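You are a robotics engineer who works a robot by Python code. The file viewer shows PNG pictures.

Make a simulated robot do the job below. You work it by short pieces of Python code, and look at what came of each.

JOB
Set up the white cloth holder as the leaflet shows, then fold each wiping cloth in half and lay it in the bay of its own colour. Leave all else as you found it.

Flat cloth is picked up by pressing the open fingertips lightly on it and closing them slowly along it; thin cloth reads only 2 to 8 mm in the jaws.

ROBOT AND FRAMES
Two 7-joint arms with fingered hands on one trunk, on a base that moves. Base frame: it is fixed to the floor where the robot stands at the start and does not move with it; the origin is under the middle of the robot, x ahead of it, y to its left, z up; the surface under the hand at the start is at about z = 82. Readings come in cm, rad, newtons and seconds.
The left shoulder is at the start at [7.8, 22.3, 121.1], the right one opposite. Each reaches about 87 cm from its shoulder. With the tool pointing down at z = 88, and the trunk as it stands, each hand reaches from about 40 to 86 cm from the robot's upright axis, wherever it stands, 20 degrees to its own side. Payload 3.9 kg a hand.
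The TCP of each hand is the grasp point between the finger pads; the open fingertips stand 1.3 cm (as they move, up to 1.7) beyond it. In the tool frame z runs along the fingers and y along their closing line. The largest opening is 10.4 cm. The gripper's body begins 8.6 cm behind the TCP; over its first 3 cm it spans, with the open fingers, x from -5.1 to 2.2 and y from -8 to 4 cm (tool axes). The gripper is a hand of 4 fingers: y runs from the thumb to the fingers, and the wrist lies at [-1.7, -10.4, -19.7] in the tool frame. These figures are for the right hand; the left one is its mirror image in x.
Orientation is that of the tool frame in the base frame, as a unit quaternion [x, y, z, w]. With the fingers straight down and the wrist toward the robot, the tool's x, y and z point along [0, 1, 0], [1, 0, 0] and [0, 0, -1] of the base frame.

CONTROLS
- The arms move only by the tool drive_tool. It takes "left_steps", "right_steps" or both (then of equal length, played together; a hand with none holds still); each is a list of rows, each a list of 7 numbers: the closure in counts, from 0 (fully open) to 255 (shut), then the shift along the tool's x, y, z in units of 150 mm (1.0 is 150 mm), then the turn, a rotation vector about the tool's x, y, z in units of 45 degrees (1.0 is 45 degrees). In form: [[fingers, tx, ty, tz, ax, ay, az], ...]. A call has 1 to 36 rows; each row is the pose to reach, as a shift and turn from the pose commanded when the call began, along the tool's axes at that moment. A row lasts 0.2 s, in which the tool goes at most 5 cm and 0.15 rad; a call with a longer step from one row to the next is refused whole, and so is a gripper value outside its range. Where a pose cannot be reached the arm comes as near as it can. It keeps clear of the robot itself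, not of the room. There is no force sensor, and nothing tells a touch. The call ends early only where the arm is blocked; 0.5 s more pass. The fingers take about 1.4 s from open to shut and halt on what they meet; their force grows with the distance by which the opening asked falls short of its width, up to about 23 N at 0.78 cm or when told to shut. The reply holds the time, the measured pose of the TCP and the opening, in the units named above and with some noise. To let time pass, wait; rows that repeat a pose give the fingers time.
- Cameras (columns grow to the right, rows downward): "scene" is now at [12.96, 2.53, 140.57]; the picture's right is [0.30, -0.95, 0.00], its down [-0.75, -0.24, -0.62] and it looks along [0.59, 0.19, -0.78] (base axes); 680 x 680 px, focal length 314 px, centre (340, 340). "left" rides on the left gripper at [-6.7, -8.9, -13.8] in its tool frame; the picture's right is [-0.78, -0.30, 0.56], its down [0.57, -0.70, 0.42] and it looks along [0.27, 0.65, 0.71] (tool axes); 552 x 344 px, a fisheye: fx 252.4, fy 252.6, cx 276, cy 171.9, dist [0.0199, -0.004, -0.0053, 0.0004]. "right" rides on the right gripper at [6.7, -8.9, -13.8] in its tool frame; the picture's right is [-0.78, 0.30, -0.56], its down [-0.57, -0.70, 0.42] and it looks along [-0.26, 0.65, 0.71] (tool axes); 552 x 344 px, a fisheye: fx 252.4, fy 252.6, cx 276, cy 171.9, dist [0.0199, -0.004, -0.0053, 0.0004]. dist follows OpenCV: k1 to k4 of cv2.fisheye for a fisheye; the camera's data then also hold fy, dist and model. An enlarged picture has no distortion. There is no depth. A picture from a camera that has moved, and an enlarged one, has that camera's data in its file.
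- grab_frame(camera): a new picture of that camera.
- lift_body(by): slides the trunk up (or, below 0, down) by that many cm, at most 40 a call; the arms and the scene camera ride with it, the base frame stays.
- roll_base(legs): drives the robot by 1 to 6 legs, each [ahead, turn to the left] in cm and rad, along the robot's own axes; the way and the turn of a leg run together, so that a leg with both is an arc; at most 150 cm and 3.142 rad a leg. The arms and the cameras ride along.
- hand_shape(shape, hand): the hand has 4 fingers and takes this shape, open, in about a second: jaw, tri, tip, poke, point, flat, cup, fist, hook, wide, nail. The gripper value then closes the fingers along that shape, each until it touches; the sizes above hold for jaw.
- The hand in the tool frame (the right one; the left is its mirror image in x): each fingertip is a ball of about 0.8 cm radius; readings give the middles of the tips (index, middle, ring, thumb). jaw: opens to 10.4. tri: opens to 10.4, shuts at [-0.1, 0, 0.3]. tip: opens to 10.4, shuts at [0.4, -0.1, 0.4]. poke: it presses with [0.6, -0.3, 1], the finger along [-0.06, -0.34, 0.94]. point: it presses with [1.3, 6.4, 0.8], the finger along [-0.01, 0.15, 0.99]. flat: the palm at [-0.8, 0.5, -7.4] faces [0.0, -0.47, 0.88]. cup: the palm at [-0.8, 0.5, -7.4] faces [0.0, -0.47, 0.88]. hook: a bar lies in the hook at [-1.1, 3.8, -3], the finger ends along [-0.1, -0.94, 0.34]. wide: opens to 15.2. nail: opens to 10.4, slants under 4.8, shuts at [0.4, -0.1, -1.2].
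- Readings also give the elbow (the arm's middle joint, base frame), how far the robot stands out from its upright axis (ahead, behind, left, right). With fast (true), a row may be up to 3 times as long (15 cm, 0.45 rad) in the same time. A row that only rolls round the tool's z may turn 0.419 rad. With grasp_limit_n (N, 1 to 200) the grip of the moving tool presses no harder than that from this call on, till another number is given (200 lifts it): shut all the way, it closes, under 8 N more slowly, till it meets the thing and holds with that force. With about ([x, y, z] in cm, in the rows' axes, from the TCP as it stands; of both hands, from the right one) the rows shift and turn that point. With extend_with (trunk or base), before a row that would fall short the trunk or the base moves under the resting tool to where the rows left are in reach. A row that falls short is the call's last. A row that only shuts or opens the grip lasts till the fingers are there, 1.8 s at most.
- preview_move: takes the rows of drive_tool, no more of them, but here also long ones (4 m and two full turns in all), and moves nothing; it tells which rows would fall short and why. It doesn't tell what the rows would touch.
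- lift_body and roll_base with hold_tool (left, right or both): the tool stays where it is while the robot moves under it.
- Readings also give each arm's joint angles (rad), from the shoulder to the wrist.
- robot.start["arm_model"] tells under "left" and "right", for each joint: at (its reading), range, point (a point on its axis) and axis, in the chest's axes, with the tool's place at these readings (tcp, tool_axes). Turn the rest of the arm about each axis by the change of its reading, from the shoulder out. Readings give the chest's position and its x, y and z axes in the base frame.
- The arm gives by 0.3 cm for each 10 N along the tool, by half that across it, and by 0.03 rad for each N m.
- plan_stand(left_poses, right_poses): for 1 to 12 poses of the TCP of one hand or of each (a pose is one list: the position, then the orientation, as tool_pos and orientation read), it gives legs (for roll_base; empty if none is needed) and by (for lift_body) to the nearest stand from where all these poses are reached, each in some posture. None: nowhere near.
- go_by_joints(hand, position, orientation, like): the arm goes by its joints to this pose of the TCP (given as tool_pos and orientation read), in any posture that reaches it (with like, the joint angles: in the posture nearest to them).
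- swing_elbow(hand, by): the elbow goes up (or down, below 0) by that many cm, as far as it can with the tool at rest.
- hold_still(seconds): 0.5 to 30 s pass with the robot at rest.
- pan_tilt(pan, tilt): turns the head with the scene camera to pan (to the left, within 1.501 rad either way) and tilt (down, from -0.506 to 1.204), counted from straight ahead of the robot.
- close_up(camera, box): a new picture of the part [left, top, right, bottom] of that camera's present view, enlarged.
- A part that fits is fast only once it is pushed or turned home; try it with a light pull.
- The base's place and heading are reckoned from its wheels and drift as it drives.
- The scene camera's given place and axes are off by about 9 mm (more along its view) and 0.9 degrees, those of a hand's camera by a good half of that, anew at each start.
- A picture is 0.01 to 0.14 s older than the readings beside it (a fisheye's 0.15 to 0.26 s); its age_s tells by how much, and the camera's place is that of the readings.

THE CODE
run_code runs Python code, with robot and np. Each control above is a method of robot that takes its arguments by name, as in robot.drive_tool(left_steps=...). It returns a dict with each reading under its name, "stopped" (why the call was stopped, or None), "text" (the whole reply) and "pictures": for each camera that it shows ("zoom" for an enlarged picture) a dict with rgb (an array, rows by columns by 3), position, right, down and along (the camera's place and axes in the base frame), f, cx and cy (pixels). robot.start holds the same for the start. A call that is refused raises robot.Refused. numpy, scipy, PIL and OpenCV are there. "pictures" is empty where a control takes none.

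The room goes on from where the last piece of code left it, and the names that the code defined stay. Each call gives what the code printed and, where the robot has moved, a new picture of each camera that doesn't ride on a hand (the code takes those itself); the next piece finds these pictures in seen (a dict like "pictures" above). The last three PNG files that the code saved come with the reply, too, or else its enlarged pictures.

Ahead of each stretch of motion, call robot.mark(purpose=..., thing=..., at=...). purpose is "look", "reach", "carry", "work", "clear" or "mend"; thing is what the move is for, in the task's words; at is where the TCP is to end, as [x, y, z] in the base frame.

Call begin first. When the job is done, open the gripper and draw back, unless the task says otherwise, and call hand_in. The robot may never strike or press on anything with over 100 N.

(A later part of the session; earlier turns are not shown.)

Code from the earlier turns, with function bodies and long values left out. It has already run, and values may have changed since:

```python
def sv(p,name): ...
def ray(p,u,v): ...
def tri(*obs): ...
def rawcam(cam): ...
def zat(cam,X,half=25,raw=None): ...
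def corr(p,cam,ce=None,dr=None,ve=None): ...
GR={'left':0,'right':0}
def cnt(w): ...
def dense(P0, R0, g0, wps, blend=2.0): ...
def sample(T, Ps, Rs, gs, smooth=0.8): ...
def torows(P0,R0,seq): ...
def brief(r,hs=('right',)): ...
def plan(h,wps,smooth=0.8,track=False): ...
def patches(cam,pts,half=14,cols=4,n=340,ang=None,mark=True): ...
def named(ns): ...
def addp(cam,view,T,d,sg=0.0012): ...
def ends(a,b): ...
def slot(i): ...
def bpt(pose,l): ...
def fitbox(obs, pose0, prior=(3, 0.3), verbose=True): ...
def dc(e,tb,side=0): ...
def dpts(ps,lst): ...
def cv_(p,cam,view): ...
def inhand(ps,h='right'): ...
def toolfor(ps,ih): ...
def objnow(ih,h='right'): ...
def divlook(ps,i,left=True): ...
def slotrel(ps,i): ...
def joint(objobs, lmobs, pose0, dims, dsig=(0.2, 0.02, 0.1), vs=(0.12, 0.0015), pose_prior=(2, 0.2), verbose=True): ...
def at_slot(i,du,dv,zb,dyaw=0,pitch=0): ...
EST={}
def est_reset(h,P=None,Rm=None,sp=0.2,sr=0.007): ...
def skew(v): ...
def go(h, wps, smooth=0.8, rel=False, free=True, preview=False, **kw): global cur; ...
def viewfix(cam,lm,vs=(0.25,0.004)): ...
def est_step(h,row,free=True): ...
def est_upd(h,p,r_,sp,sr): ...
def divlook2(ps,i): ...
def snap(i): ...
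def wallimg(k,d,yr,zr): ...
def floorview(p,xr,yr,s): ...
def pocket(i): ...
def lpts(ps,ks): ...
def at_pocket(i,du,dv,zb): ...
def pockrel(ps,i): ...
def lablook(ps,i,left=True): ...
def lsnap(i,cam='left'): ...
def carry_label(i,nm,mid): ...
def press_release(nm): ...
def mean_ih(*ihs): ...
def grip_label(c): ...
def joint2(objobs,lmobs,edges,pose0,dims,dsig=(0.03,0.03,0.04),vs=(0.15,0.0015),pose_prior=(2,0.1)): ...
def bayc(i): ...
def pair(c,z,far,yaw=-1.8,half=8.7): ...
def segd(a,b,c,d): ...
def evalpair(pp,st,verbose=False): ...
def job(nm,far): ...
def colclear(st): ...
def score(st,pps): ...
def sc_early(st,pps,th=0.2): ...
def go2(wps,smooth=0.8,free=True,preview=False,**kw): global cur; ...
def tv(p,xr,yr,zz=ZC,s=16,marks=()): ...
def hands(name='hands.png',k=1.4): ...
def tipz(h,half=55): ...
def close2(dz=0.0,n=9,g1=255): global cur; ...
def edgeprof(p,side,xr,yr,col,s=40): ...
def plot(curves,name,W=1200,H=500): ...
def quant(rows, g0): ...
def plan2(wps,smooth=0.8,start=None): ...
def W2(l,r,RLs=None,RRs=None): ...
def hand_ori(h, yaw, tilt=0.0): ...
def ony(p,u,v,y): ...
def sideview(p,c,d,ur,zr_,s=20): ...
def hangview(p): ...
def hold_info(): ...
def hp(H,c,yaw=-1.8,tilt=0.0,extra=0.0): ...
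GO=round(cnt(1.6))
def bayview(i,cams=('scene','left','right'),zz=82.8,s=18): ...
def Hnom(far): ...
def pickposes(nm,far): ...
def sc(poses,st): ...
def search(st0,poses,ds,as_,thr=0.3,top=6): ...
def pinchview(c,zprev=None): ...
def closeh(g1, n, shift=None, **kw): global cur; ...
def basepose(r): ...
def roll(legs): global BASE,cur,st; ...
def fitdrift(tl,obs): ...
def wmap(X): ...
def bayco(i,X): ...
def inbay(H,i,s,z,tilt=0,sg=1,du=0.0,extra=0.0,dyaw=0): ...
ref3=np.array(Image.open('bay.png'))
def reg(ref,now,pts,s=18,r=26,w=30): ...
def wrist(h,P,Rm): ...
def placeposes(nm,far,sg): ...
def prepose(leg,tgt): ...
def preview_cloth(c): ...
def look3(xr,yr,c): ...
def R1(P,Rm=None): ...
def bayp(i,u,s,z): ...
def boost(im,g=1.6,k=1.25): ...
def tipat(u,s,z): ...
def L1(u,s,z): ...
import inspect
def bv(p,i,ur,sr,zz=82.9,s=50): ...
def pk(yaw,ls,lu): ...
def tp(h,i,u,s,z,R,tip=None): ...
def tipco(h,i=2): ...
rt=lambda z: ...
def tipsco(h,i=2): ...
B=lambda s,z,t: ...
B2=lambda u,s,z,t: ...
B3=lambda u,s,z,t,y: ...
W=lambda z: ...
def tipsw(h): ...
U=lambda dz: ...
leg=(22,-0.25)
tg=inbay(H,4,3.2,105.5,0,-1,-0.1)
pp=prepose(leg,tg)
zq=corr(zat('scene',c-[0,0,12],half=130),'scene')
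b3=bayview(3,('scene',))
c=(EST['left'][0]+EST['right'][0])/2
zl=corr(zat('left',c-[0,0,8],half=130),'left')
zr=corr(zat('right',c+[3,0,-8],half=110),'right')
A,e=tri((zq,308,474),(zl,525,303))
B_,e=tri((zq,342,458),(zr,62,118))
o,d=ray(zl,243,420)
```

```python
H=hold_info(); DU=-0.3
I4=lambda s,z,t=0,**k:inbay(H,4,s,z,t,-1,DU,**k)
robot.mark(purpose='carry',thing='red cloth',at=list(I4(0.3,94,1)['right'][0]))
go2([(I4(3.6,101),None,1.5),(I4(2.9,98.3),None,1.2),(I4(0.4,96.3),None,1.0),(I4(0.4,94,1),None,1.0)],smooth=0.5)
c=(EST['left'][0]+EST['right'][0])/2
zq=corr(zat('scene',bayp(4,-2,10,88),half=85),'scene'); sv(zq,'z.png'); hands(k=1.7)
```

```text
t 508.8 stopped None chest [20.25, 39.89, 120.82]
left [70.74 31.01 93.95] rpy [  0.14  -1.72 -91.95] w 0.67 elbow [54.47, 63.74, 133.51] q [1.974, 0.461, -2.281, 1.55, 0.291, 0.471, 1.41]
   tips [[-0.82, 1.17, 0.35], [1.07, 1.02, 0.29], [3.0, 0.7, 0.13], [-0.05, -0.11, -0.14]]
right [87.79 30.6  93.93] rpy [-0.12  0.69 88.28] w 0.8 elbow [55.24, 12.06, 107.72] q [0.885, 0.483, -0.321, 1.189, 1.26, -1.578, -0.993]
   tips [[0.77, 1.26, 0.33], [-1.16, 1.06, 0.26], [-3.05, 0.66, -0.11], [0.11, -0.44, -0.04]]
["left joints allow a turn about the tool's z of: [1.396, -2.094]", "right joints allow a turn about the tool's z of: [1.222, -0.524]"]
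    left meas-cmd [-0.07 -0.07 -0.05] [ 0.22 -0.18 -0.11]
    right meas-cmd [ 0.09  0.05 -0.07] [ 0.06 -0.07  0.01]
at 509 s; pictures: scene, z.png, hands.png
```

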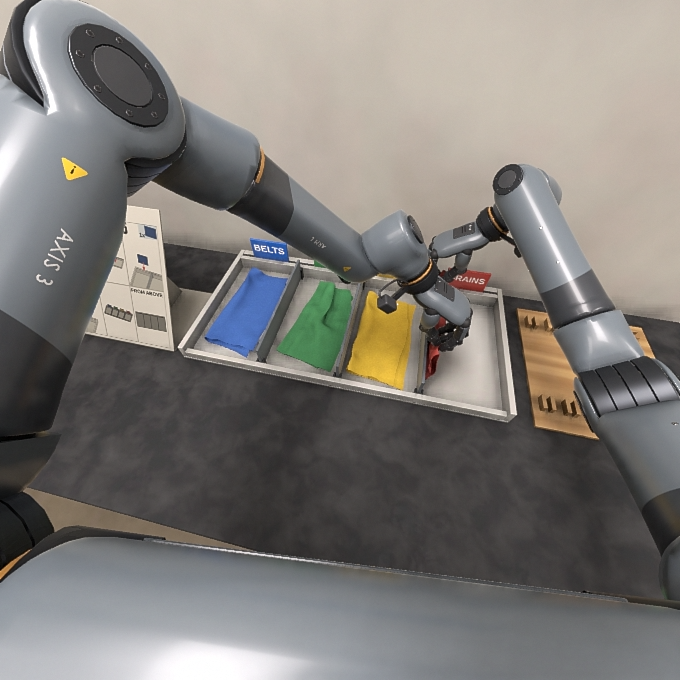

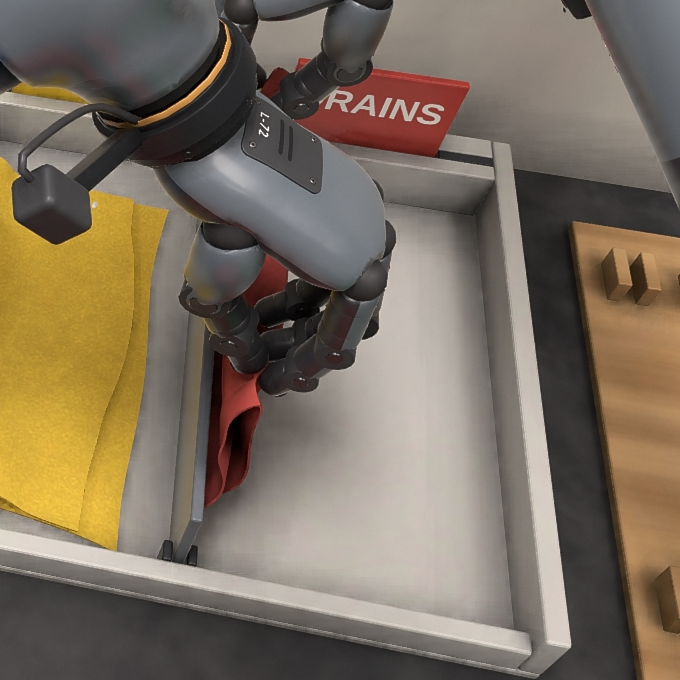

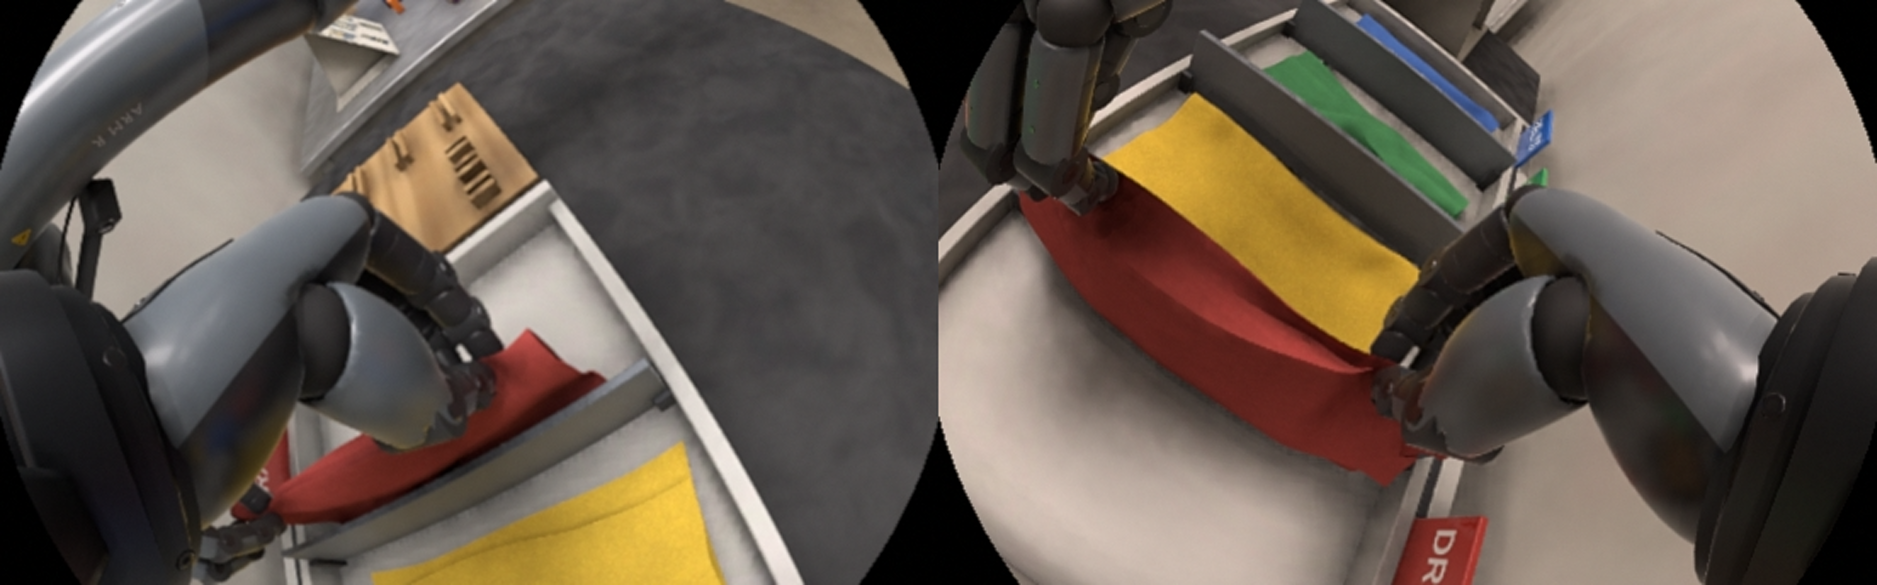

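```python
zr=corr(zat('right',bayp(4,11,14,86),half=60),'right'); sv(boost(zr['rgb'],1.6,1.5),'a.png')
raw=corr(rawcam('right'),'right')
for nm,(uu,vv) in {'far1':((1385-938)/1.7,485/1.7),'far2':((1345-938)/1.7,466/1.7),'mid':((1240-938)/1.7,400/1.7)}.items():
    o,d=ray(raw,uu,vv)
    print(nm,[bayco(4,o+d*(z-o[2])/d[2]).round(1) for z in (87,86,85,84,83)])
sv(bayview(4,('right','left')),'bay.png')
```

```text
far1 [array([12.9, 13.9, 87. ]), array([13.4, 14.2, 86. ]), array([14. , 14.5, 85. ]), array([14.5, 14.8, 84. ]), array([15. , 15.1, 83. ])]
far2 [array([10.3, 13.7, 87. ]), array([10.7, 14.1, 86. ]), array([11.1, 14.4, 85. ]), array([11.5, 14.7, 84. ]), array([11.9, 15. , 83. ])]
mid [array([ 4. , 13.9, 87. ]), array([ 4.1, 14.2, 86. ]), array([ 4.2, 14.5, 85. ]), array([ 4.3, 14.8, 84. ]), array([ 4.4, 15.1, 83. ])]
at 509 s; pictures: a.png, bay.png
```

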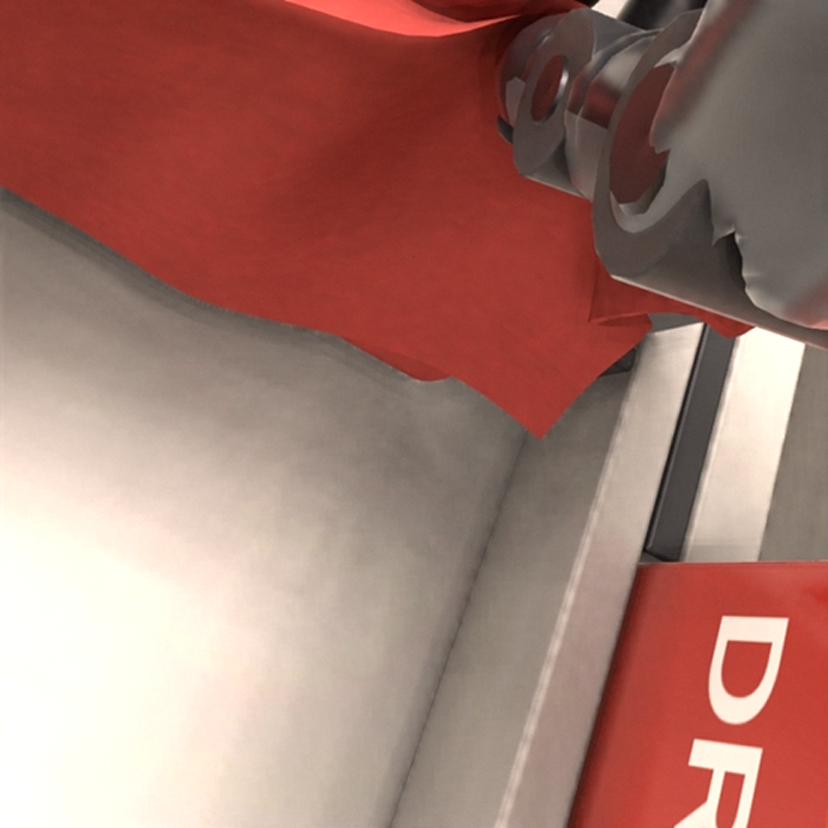

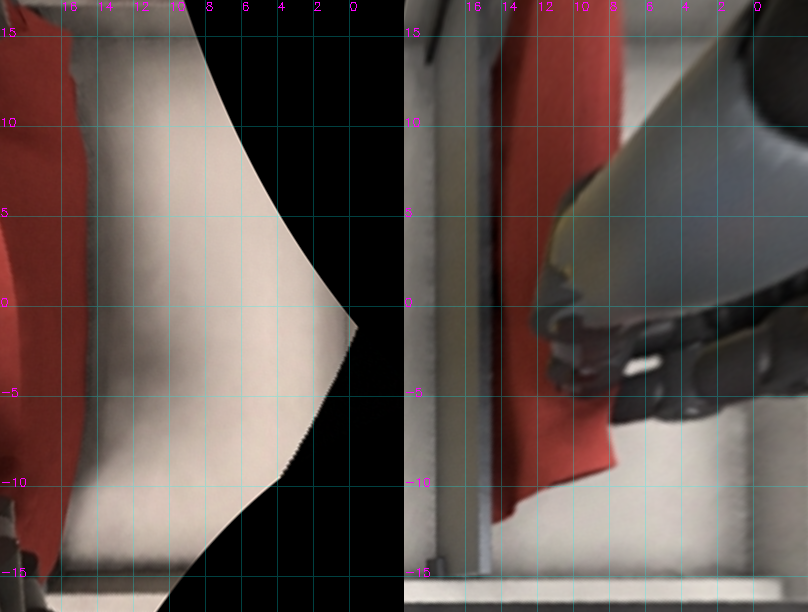

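```python
DU=-0.6
robot.mark(purpose='carry',thing='red cloth',at=list(I4(10,85.4,20)['right'][0]))
go2([(I4(1.3,92.2,4),None,1.0),(I4(4.6,89.2,11),None,1.1),(I4(8.1,86.6,17),None,1.1),(I4(10,85.4,20),None,1.0)],smooth=0.5)
zq=corr(zat('scene',bayp(4,0,8,85),half=85),'scene'); sv(zq,'z.png'); hands(k=1.7); sv(bayview(4),'bay.png')
```

```text
t 512.4 stopped None chest [20.25, 39.91, 120.82]
left [70.06 21.43 85.36] rpy [ -0.15 -20.87 -91.72] w 0.67 elbow [56.14, 63.61, 117.15] q [1.452, 0.295, -1.976, 1.258, 0.339, 0.401, 1.072]
   tips [[-0.82, 1.17, 0.35], [1.15, 0.97, 0.2], [3.0, 0.7, 0.13], [-0.05, -0.11, -0.14]]
right [86.99 21.04 85.32] rpy [-0.07 19.58 88.24] w 0.68 elbow [53.95, 10.14, 106.58] q [0.824, 0.548, -0.482, 1.119, 1.08, -1.553, -1.075]
   tips [[0.78, 1.2, 0.47], [-1.16, 1.06, 0.26], [-3.05, 0.66, -0.11], [0.11, -0.44, -0.04]]
["left joints allow a turn about the tool's z of: [0.873, -1.92]", "right joints allow a turn about the tool's z of: [1.222, -0.524]"]
    left meas-cmd [-0.15 -0.07 -0.04] [0.08 0.12 0.07]
    right meas-cmd [-0.11  0.08 -0.08] [ 0.16 -0.04 -0.02]
at 512 s; pictures: scene, z.png, hands.png, bay.png
```

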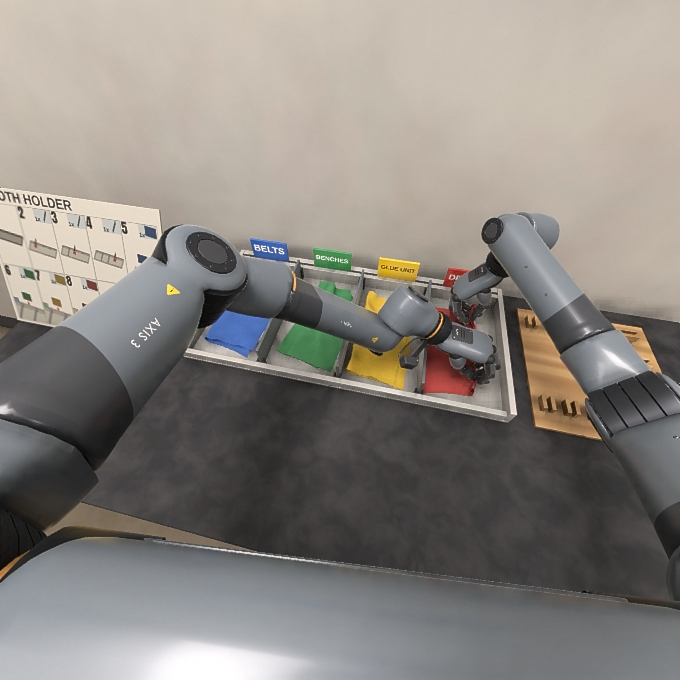

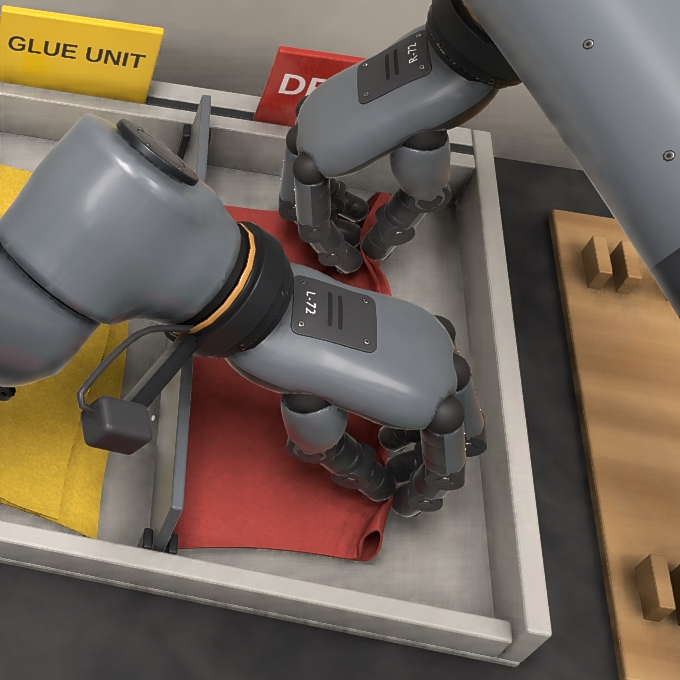

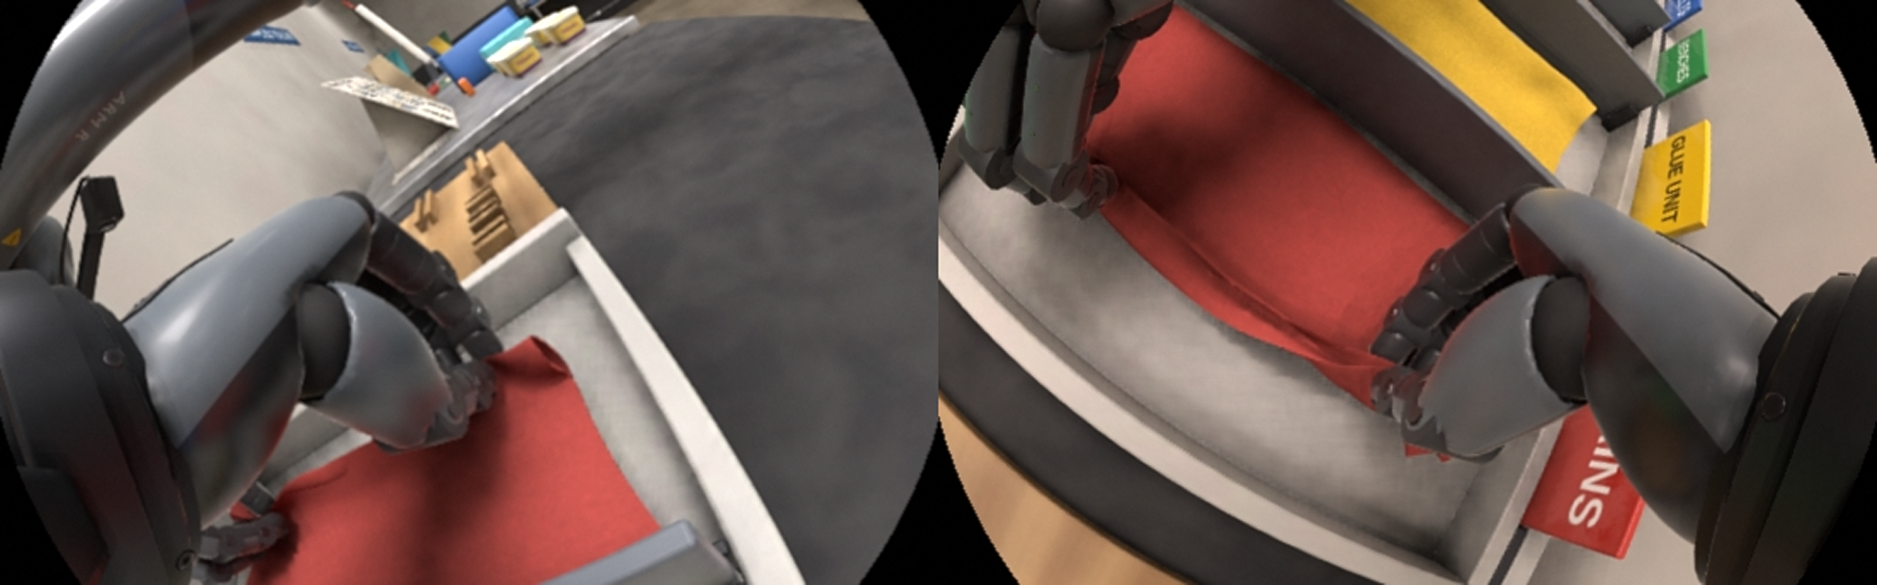

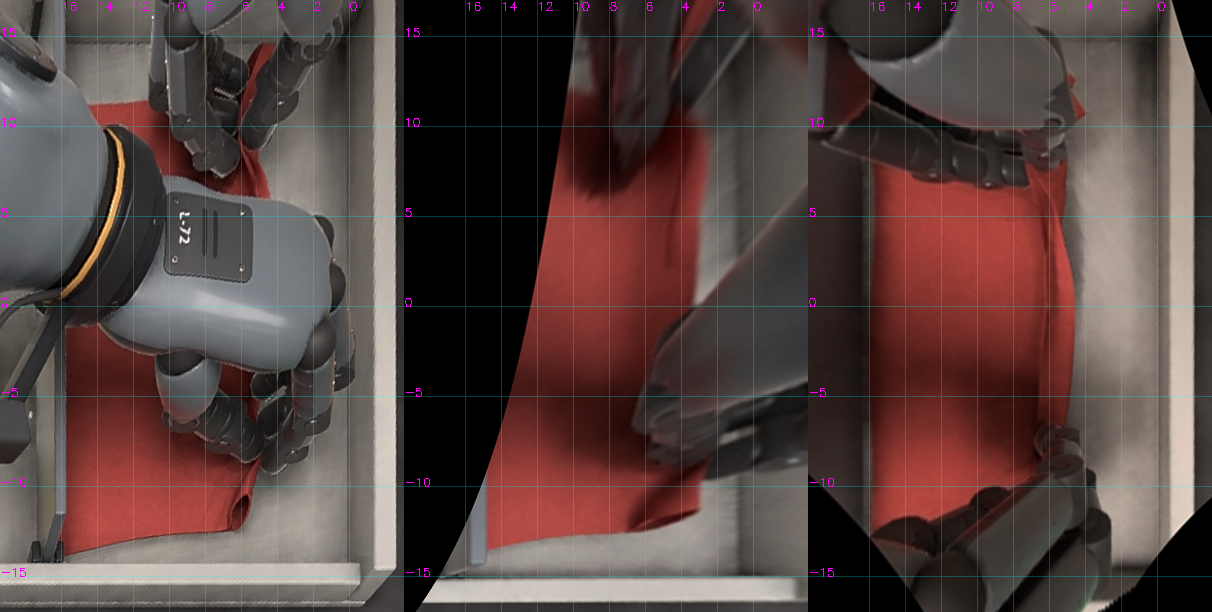

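```python
print(GO)
robot.mark(purpose='clear',thing='red cloth',at=list(I4(12.5,92,20)['right'][0]))
g=GO if GO>20 else cnt(GO)
go2([(I4(10.6,85.3,22),g,0.6,3),(I4(11.5,85.3,25),None,0.6),(I4(13.0,85.35,27),None,0.6),(I4(13.2,87.5,27),None,1.0),(I4(12.5,92,20),None,2.0)],smooth=0.4)
zq=corr(zat('scene',bayp(4,0,8,85),half=85),'scene'); sv(zq,'z.png'); hands(k=1.7); sv(bayview(4),'bay.png')
```

```text
216
t 515.6 stopped None chest [20.26, 39.91, 120.82]
left [70.01 19.2  92.  ] rpy [  0.22 -21.2  -91.79] w 1.71 elbow [56.49, 62.76, 121.82] q [1.597, 0.323, -1.953, 1.346, 0.347, 0.375, 1.183]
   tips [[-0.84, 1.65, 0.32], [1.11, 1.54, 0.45], [3.08, 1.56, 0.04], [0.03, -1.61, 0.23]]
right [86.94 18.57 92.24] rpy [ 0.04 20.04 88.26] w 1.61 elbow [54.7, 8.04, 108.7] q [0.855, 0.63, -0.412, 1.22, 1.126, -1.696, -1.04]
   tips [[0.78, 1.63, 0.42], [-1.04, 1.56, 0.33], [-3.08, 1.59, -0.03], [0.05, -1.75, 0.29]]
["left joints allow a turn about the tool's z of: [0.873, -1.745]", "right joints allow a turn about the tool's z of: [1.222, -0.698]"]
    left meas-cmd [-0.13  0.2   0.  ] [-0.26 -0.21  0.13]
    right meas-cmd [-0.08  0.1   0.24] [-0.29  0.08 -0.03]
at 516 s; pictures: scene, z.png, hands.png, bay.png
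```

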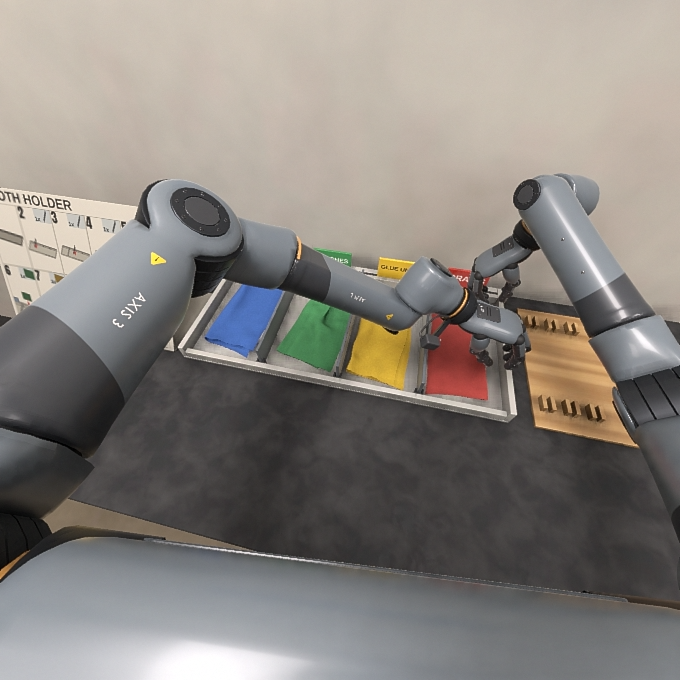

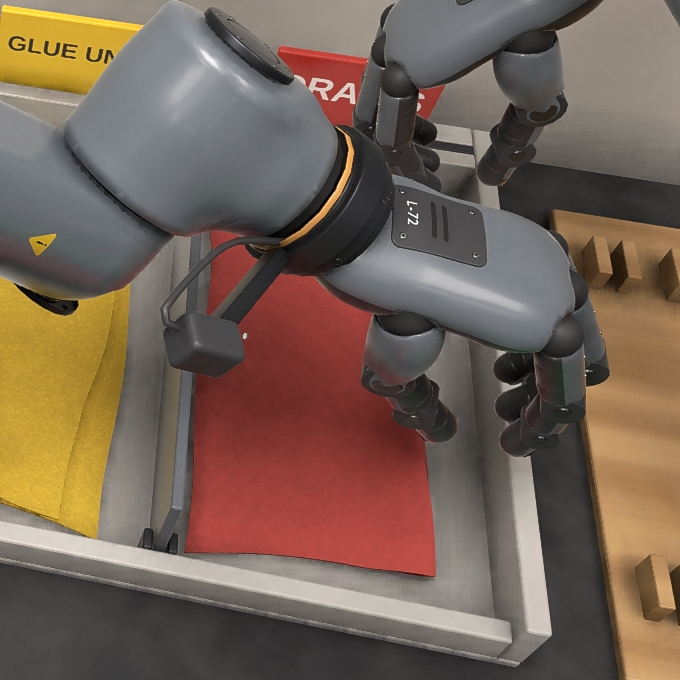

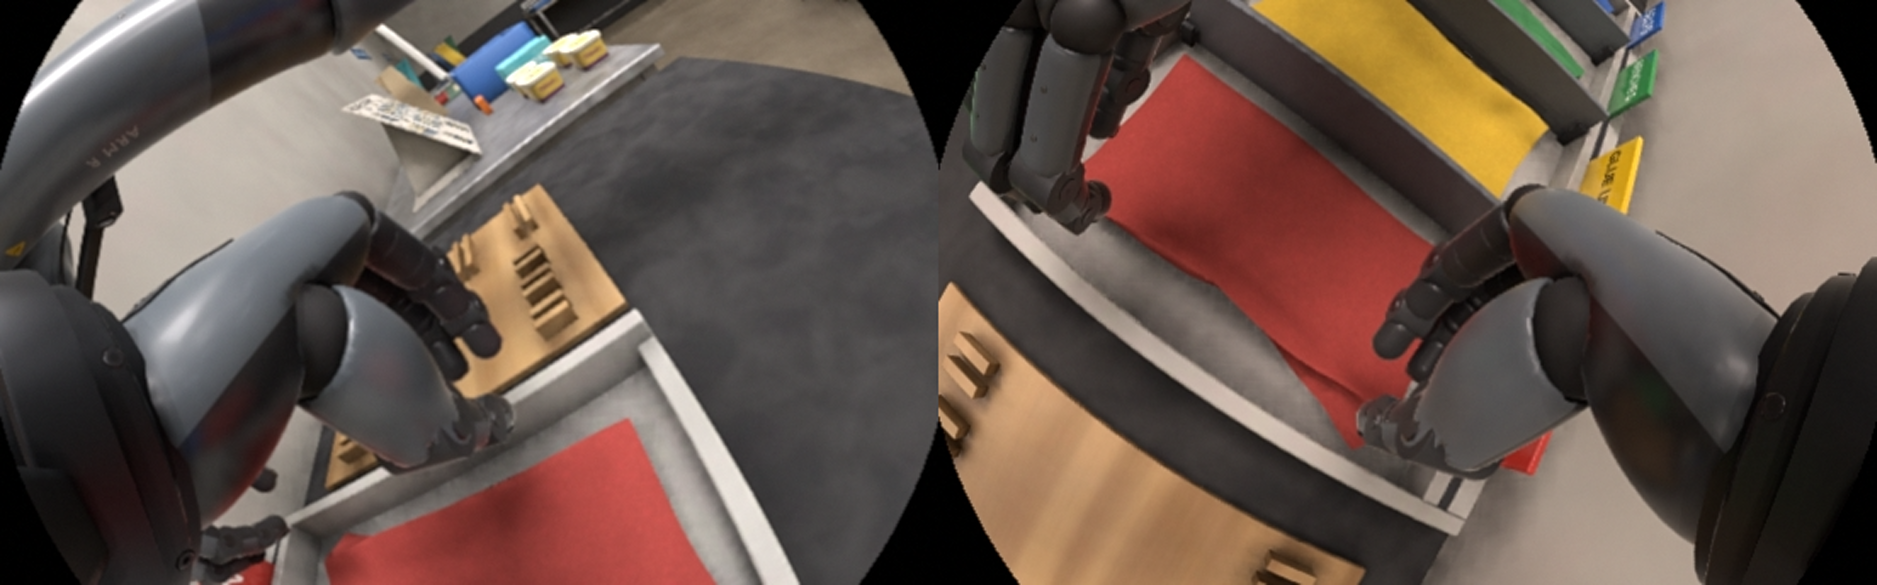

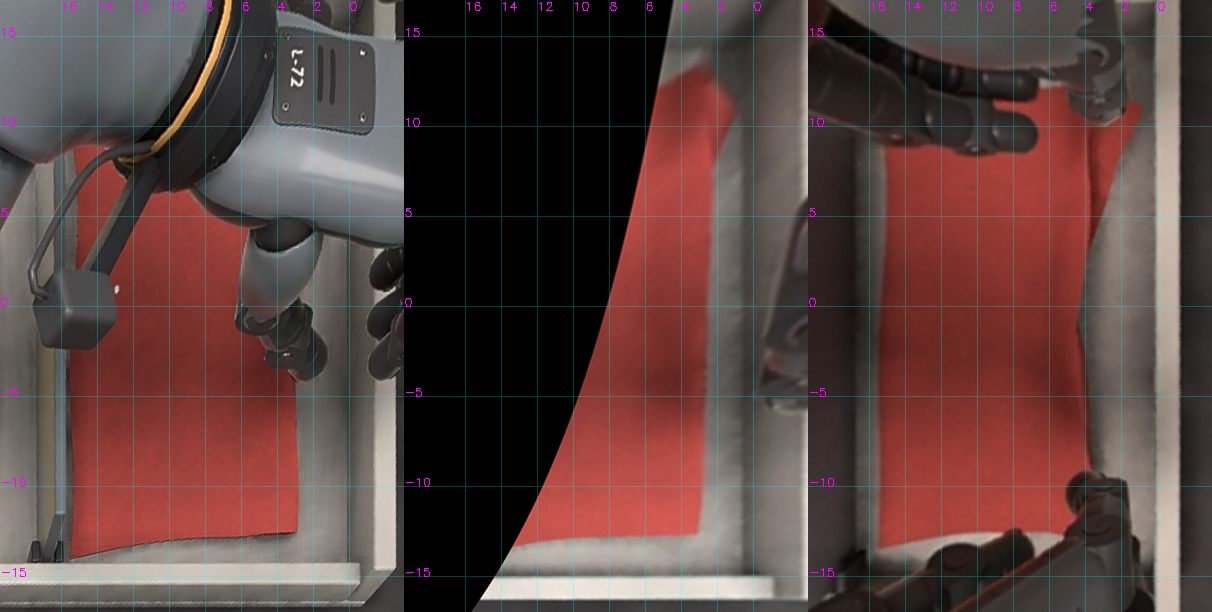

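```python
PL,RL_=EST['left'][:2]; PR,RR_=EST['right'][:2]
wps=[({'left':(PL+[-2,4,5],hand_ori('left',0,-10)),'right':(PR+[-0.5,-3,4],hand_ori('right',-4,10))},None,3),
     ({'left':(np.array([62,47,101.]),hand_ori('left',20,0)),'right':(np.array([83,5,99.]),hand_ori('right',-10,0))},cnt(5),4)]
robot.mark(purpose='clear',thing='red cloth',at=[83,5,99])
print(RL_@[0,0,1],wps[0][0]['left'][1]@[0,0,1],RR_@[0,0,1],wps[0][0]['right'][1]@[0,0,1])
seq=go2(wps,preview=True)
```

```text
[-0.01 -0.36 -0.93] [-0.    0.17 -0.98] [-0.01 -0.34 -0.94] [ 0.01  0.17 -0.98]
14 every row is in reach
left fingertips at the last pose, as now bent (base frame): [[61.9, 45.3, 100.7], [63.7, 45.9, 100.7], [65.5, 46.6, 101.1], [61.5, 48.7, 100.9]]
right fingertips at the last pose, as now bent (base frame): [[82.5, 6.7, 98.6], [84.4, 6.3, 98.6], [86.3, 6.0, 99.0], [82.7, 3.3, 98.7]]
at 516 s; pictures: scene
```

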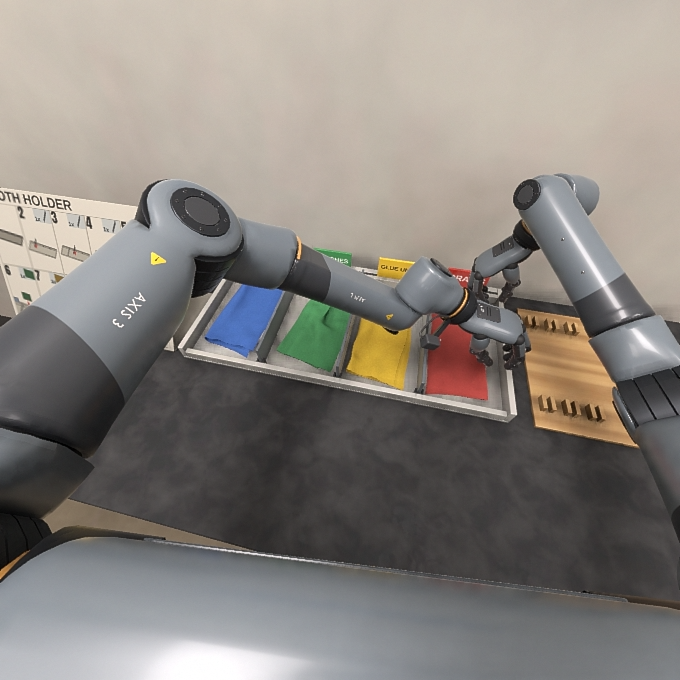

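```python
wps=[({'left':(PL+[-2,4,5],hand_ori('left',0,10)),'right':(PR+[-0.5,-3,4],hand_ori('right',-4,-10))},None,3),
     ({'left':(np.array([62,47,101.]),hand_ori('left',20,0)),'right':(np.array([87,7,99.]),hand_ori('right',-10,0))},cnt(5),4)]
robot.mark(purpose='clear',thing='red cloth',at=[87,7,99])
go2(wps,smooth=0.7)
zq=corr(zat('scene',bayp(4,0,8,83),half=80),'scene'); sv(zq,'z.png'); hands(k=1.7); sv(bayview(4),'bay.png')
```

```text
t 519.0 stopped None chest [20.25, 39.88, 120.79]
left [ 62.13  46.83 101.06] rpy [  0.11  -0.02 -70.3 ] w 4.87 elbow [42.77, 78.04, 142.2] q [2.321, 1.101, -2.564, 2.231, -0.031, 0.222, 1.737]
   tips [[-0.94, 3.39, 0.34], [1.05, 3.31, 0.33], [3.13, 3.29, -0.01], [-0.03, -3.34, 0.26]]
right [87.15  6.92 98.87] rpy [ 0.21  0.25 79.9 ] w 4.76 elbow [52.93, 2.88, 111.53] q [0.843, 0.808, -0.086, 1.047, 1.382, -1.766, -1.199]
   tips [[1.02, 3.32, 0.41], [-1.1, 3.32, 0.41], [-3.2, 3.23, 0.0], [-0.02, -3.32, 0.28]]
["left joints allow a turn about the tool's z of: [5.585, 0.0]", "right joints allow a turn about the tool's z of: [3.84, -0.349]"]
    left meas-cmd [ 0.13 -0.17  0.06] [ 0.02 -0.11 -0.3 ]
    right meas-cmd [ 0.15 -0.08 -0.13] [-0.21  0.25 -0.1 ]
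at 519 s; pictures: scene, z.png, hands.png, bay.png
```

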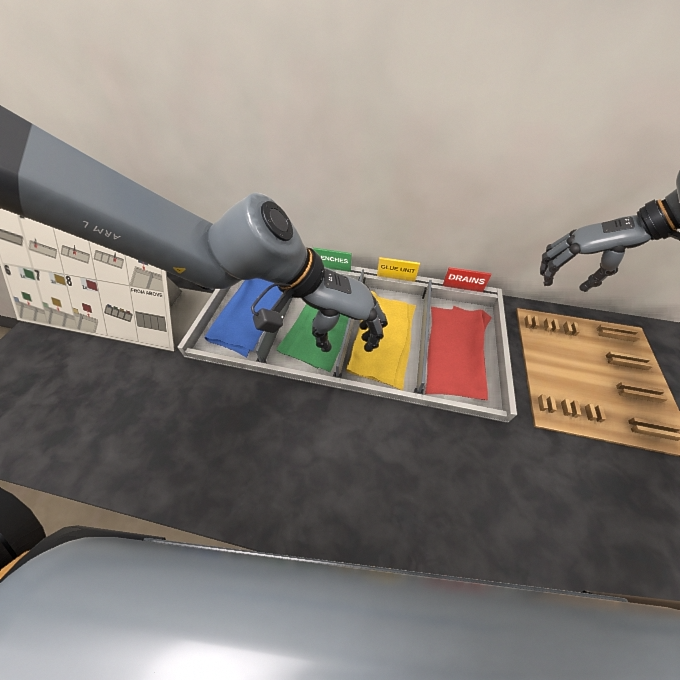

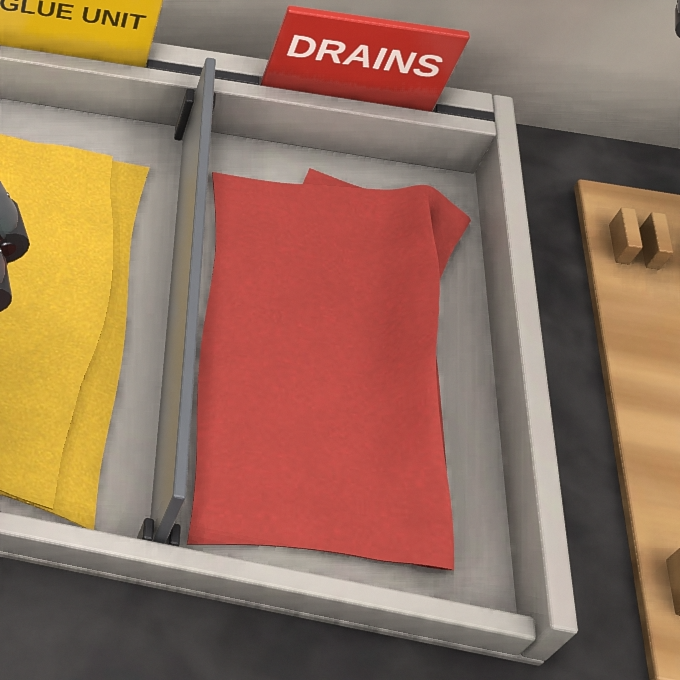

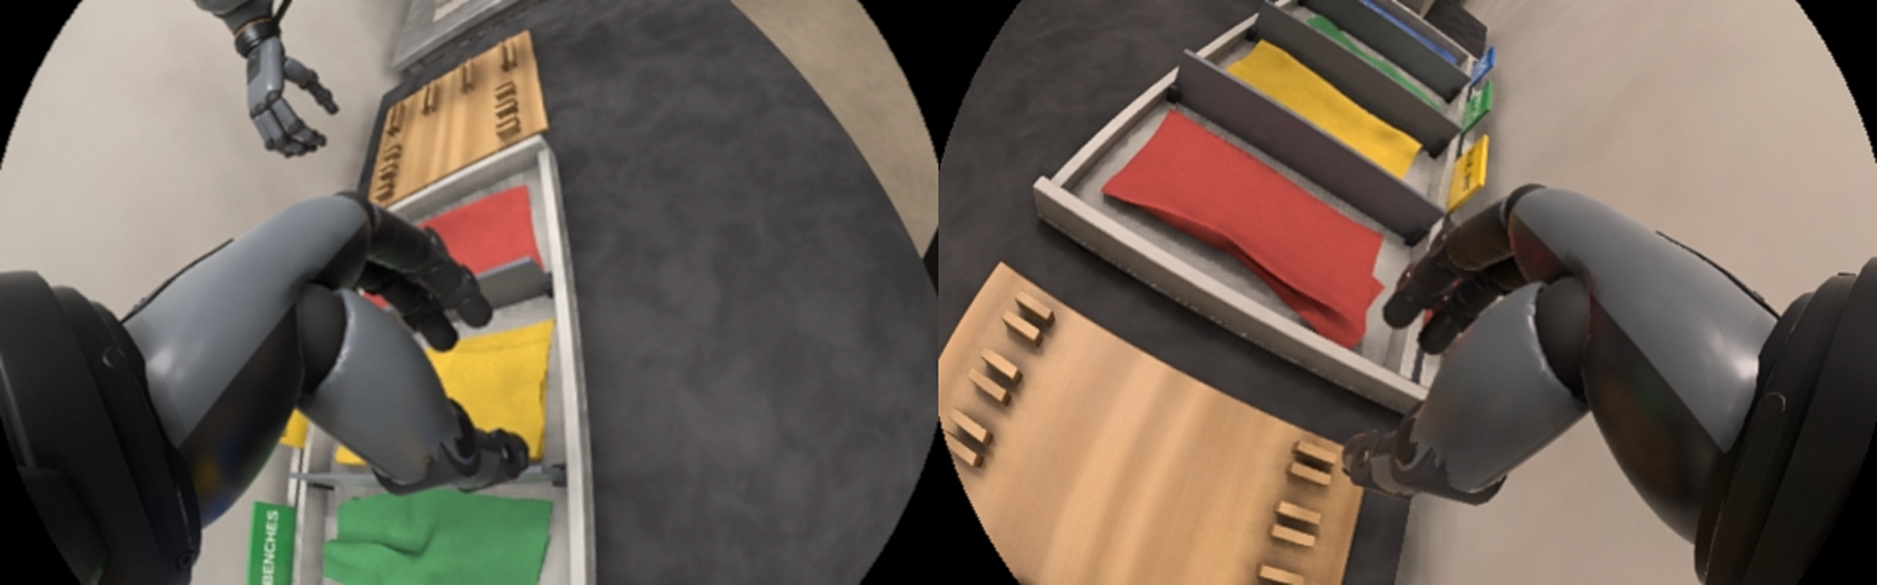

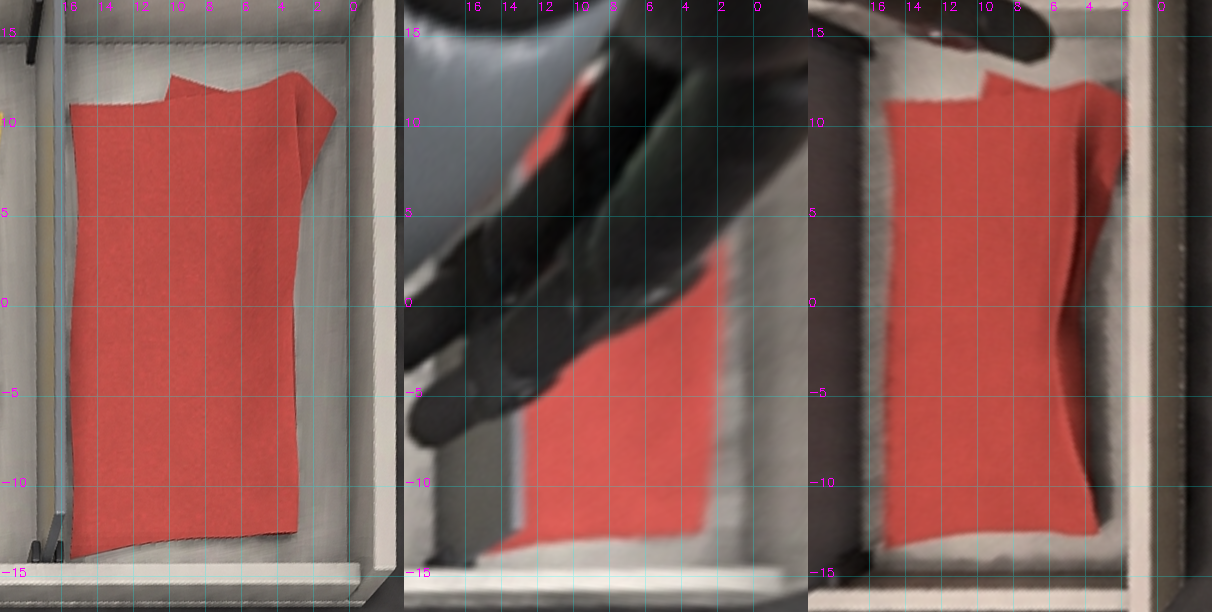

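```python
ac=corr(zat('scene',bayp(4,11,8,83),half=42),'scene')
sv(bv(ac,4,(4,16),(-1,18),s=55),'b.png')
RRk=pk(3,-6,14); print(RRk@[0,0,1])
TIPR=[0.75,0.0,0.32]
tr=lambda u,s,z,R=None:{'right':tp('right',4,u,s,z,RRk if R is None else R,TIPR)}
wps=[(tr(8,3,94,pk(30,-3,8)),None,3),(tr(12,9,88,RRk),None,3),(tr(12.1,9.2,85),None,1.5)]
seq=go2(wps+[(tr(12.2,9.3,82.5),None,2),(tr(12.2,14,82.5),None,2)],preview=True)
```

```text
[ 0.24  0.09 -0.96]
21 every row is in reach
left fingertips at the last pose, as now bent (base frame): [[62.3, 43.6, 100.7], [64.3, 44.3, 100.7], [66.2, 45.0, 101.1], [60.9, 50.3, 100.8]]
right fingertips at the last pose, as now bent (base frame): [[95.0, 28.5, 84.1], [94.9, 26.4, 83.8], [94.8, 24.3, 84.0], [88.5, 27.7, 82.4]]
at 519 s; pictures: scene, b.png
```

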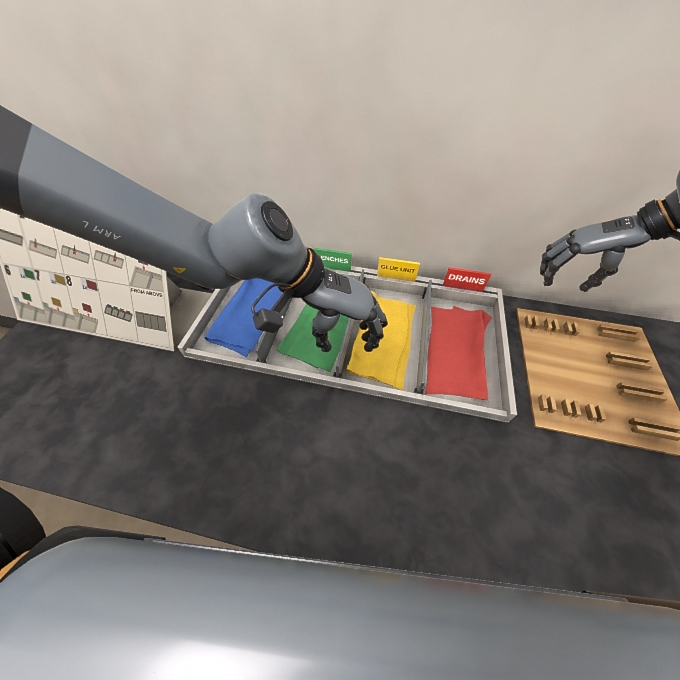

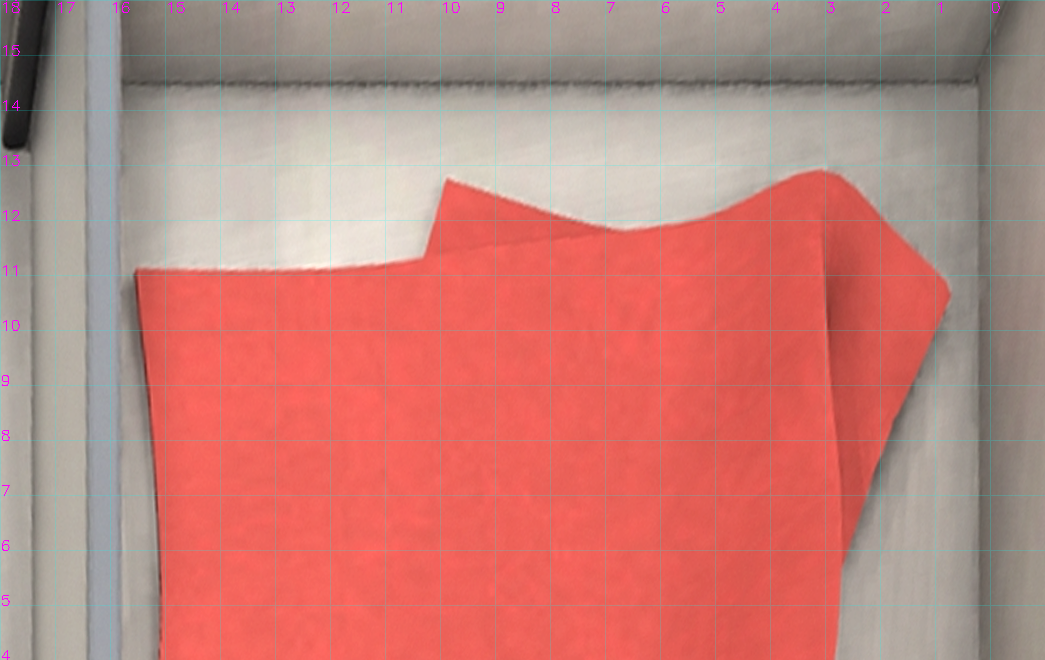

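```python
robot.mark(purpose='mend',thing='red cloth',at=list(wps[-1][0]['right'][0]))
cur=robot.hand_shape(shape='poke',hand='right'); GR['right']=0; print(cur['right_fingertips'])
go2(wps,smooth=0.6)
print(tipco('right',4))
zr=corr(zat('right',bayp(4,12,9.3,83.5),half=45),'right'); sv(boost(zr['rgb'],1.4,1.4),'a.png'); hands(k=1.7)
ac=corr(zat('scene',bayp(4,11,8,83),half=42),'scene')
sv(np.hstack([bv(ac,4,(7,17),(3,16)),bv(zr,4,(7,17),(3,16))]),'b.png')
```

```text
[[0.6, -0.64, 0.09], [-1.12, -0.33, -4.14], [-2.99, -0.64, -5.09], [1.74, 0.24, -3.43]]
t 524.5 stopped None chest [20.24, 39.89, 120.85]
left [ 62.12  46.84 101.05] rpy [  0.11  -0.02 -70.3 ] w 4.87 elbow [42.77, 78.04, 142.2] q [2.32, 1.101, -2.562, 2.229, -0.031, 0.22, 1.737]
   tips [[-0.94, 3.39, 0.34], [1.05, 3.31, 0.33], [3.13, 3.29, -0.01], [-0.03, -3.34, 0.26]]
right [91.38 22.72 85.96] rpy [  5.86 -13.98  -1.86] w 0.0 elbow [43.02, 12.68, 95.77] q [0.349, 0.291, -0.229, 1.531, 0.051, -0.946, 0.532]
   tips [[0.65, -1.06, -0.19], [-1.01, -0.3, -4.65], [-3.04, -0.7, -5.4], [1.67, -0.38, -3.45]]
["left joints allow a turn about the tool's z of: [5.585, 0.0]", "right joints allow a turn about the tool's z of: [2.094, -2.094]"]
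    left meas-cmd [ 0.08 -0.13  0.04] [ 0.01 -0.1  -0.24]
    right meas-cmd [ 0.02 -0.13 -0.08] [ 0.05  0.1  -0.1 ]
[10.98  8.92 85.95]
at 524 s; pictures: scene, a.png, hands.png, b.png
```

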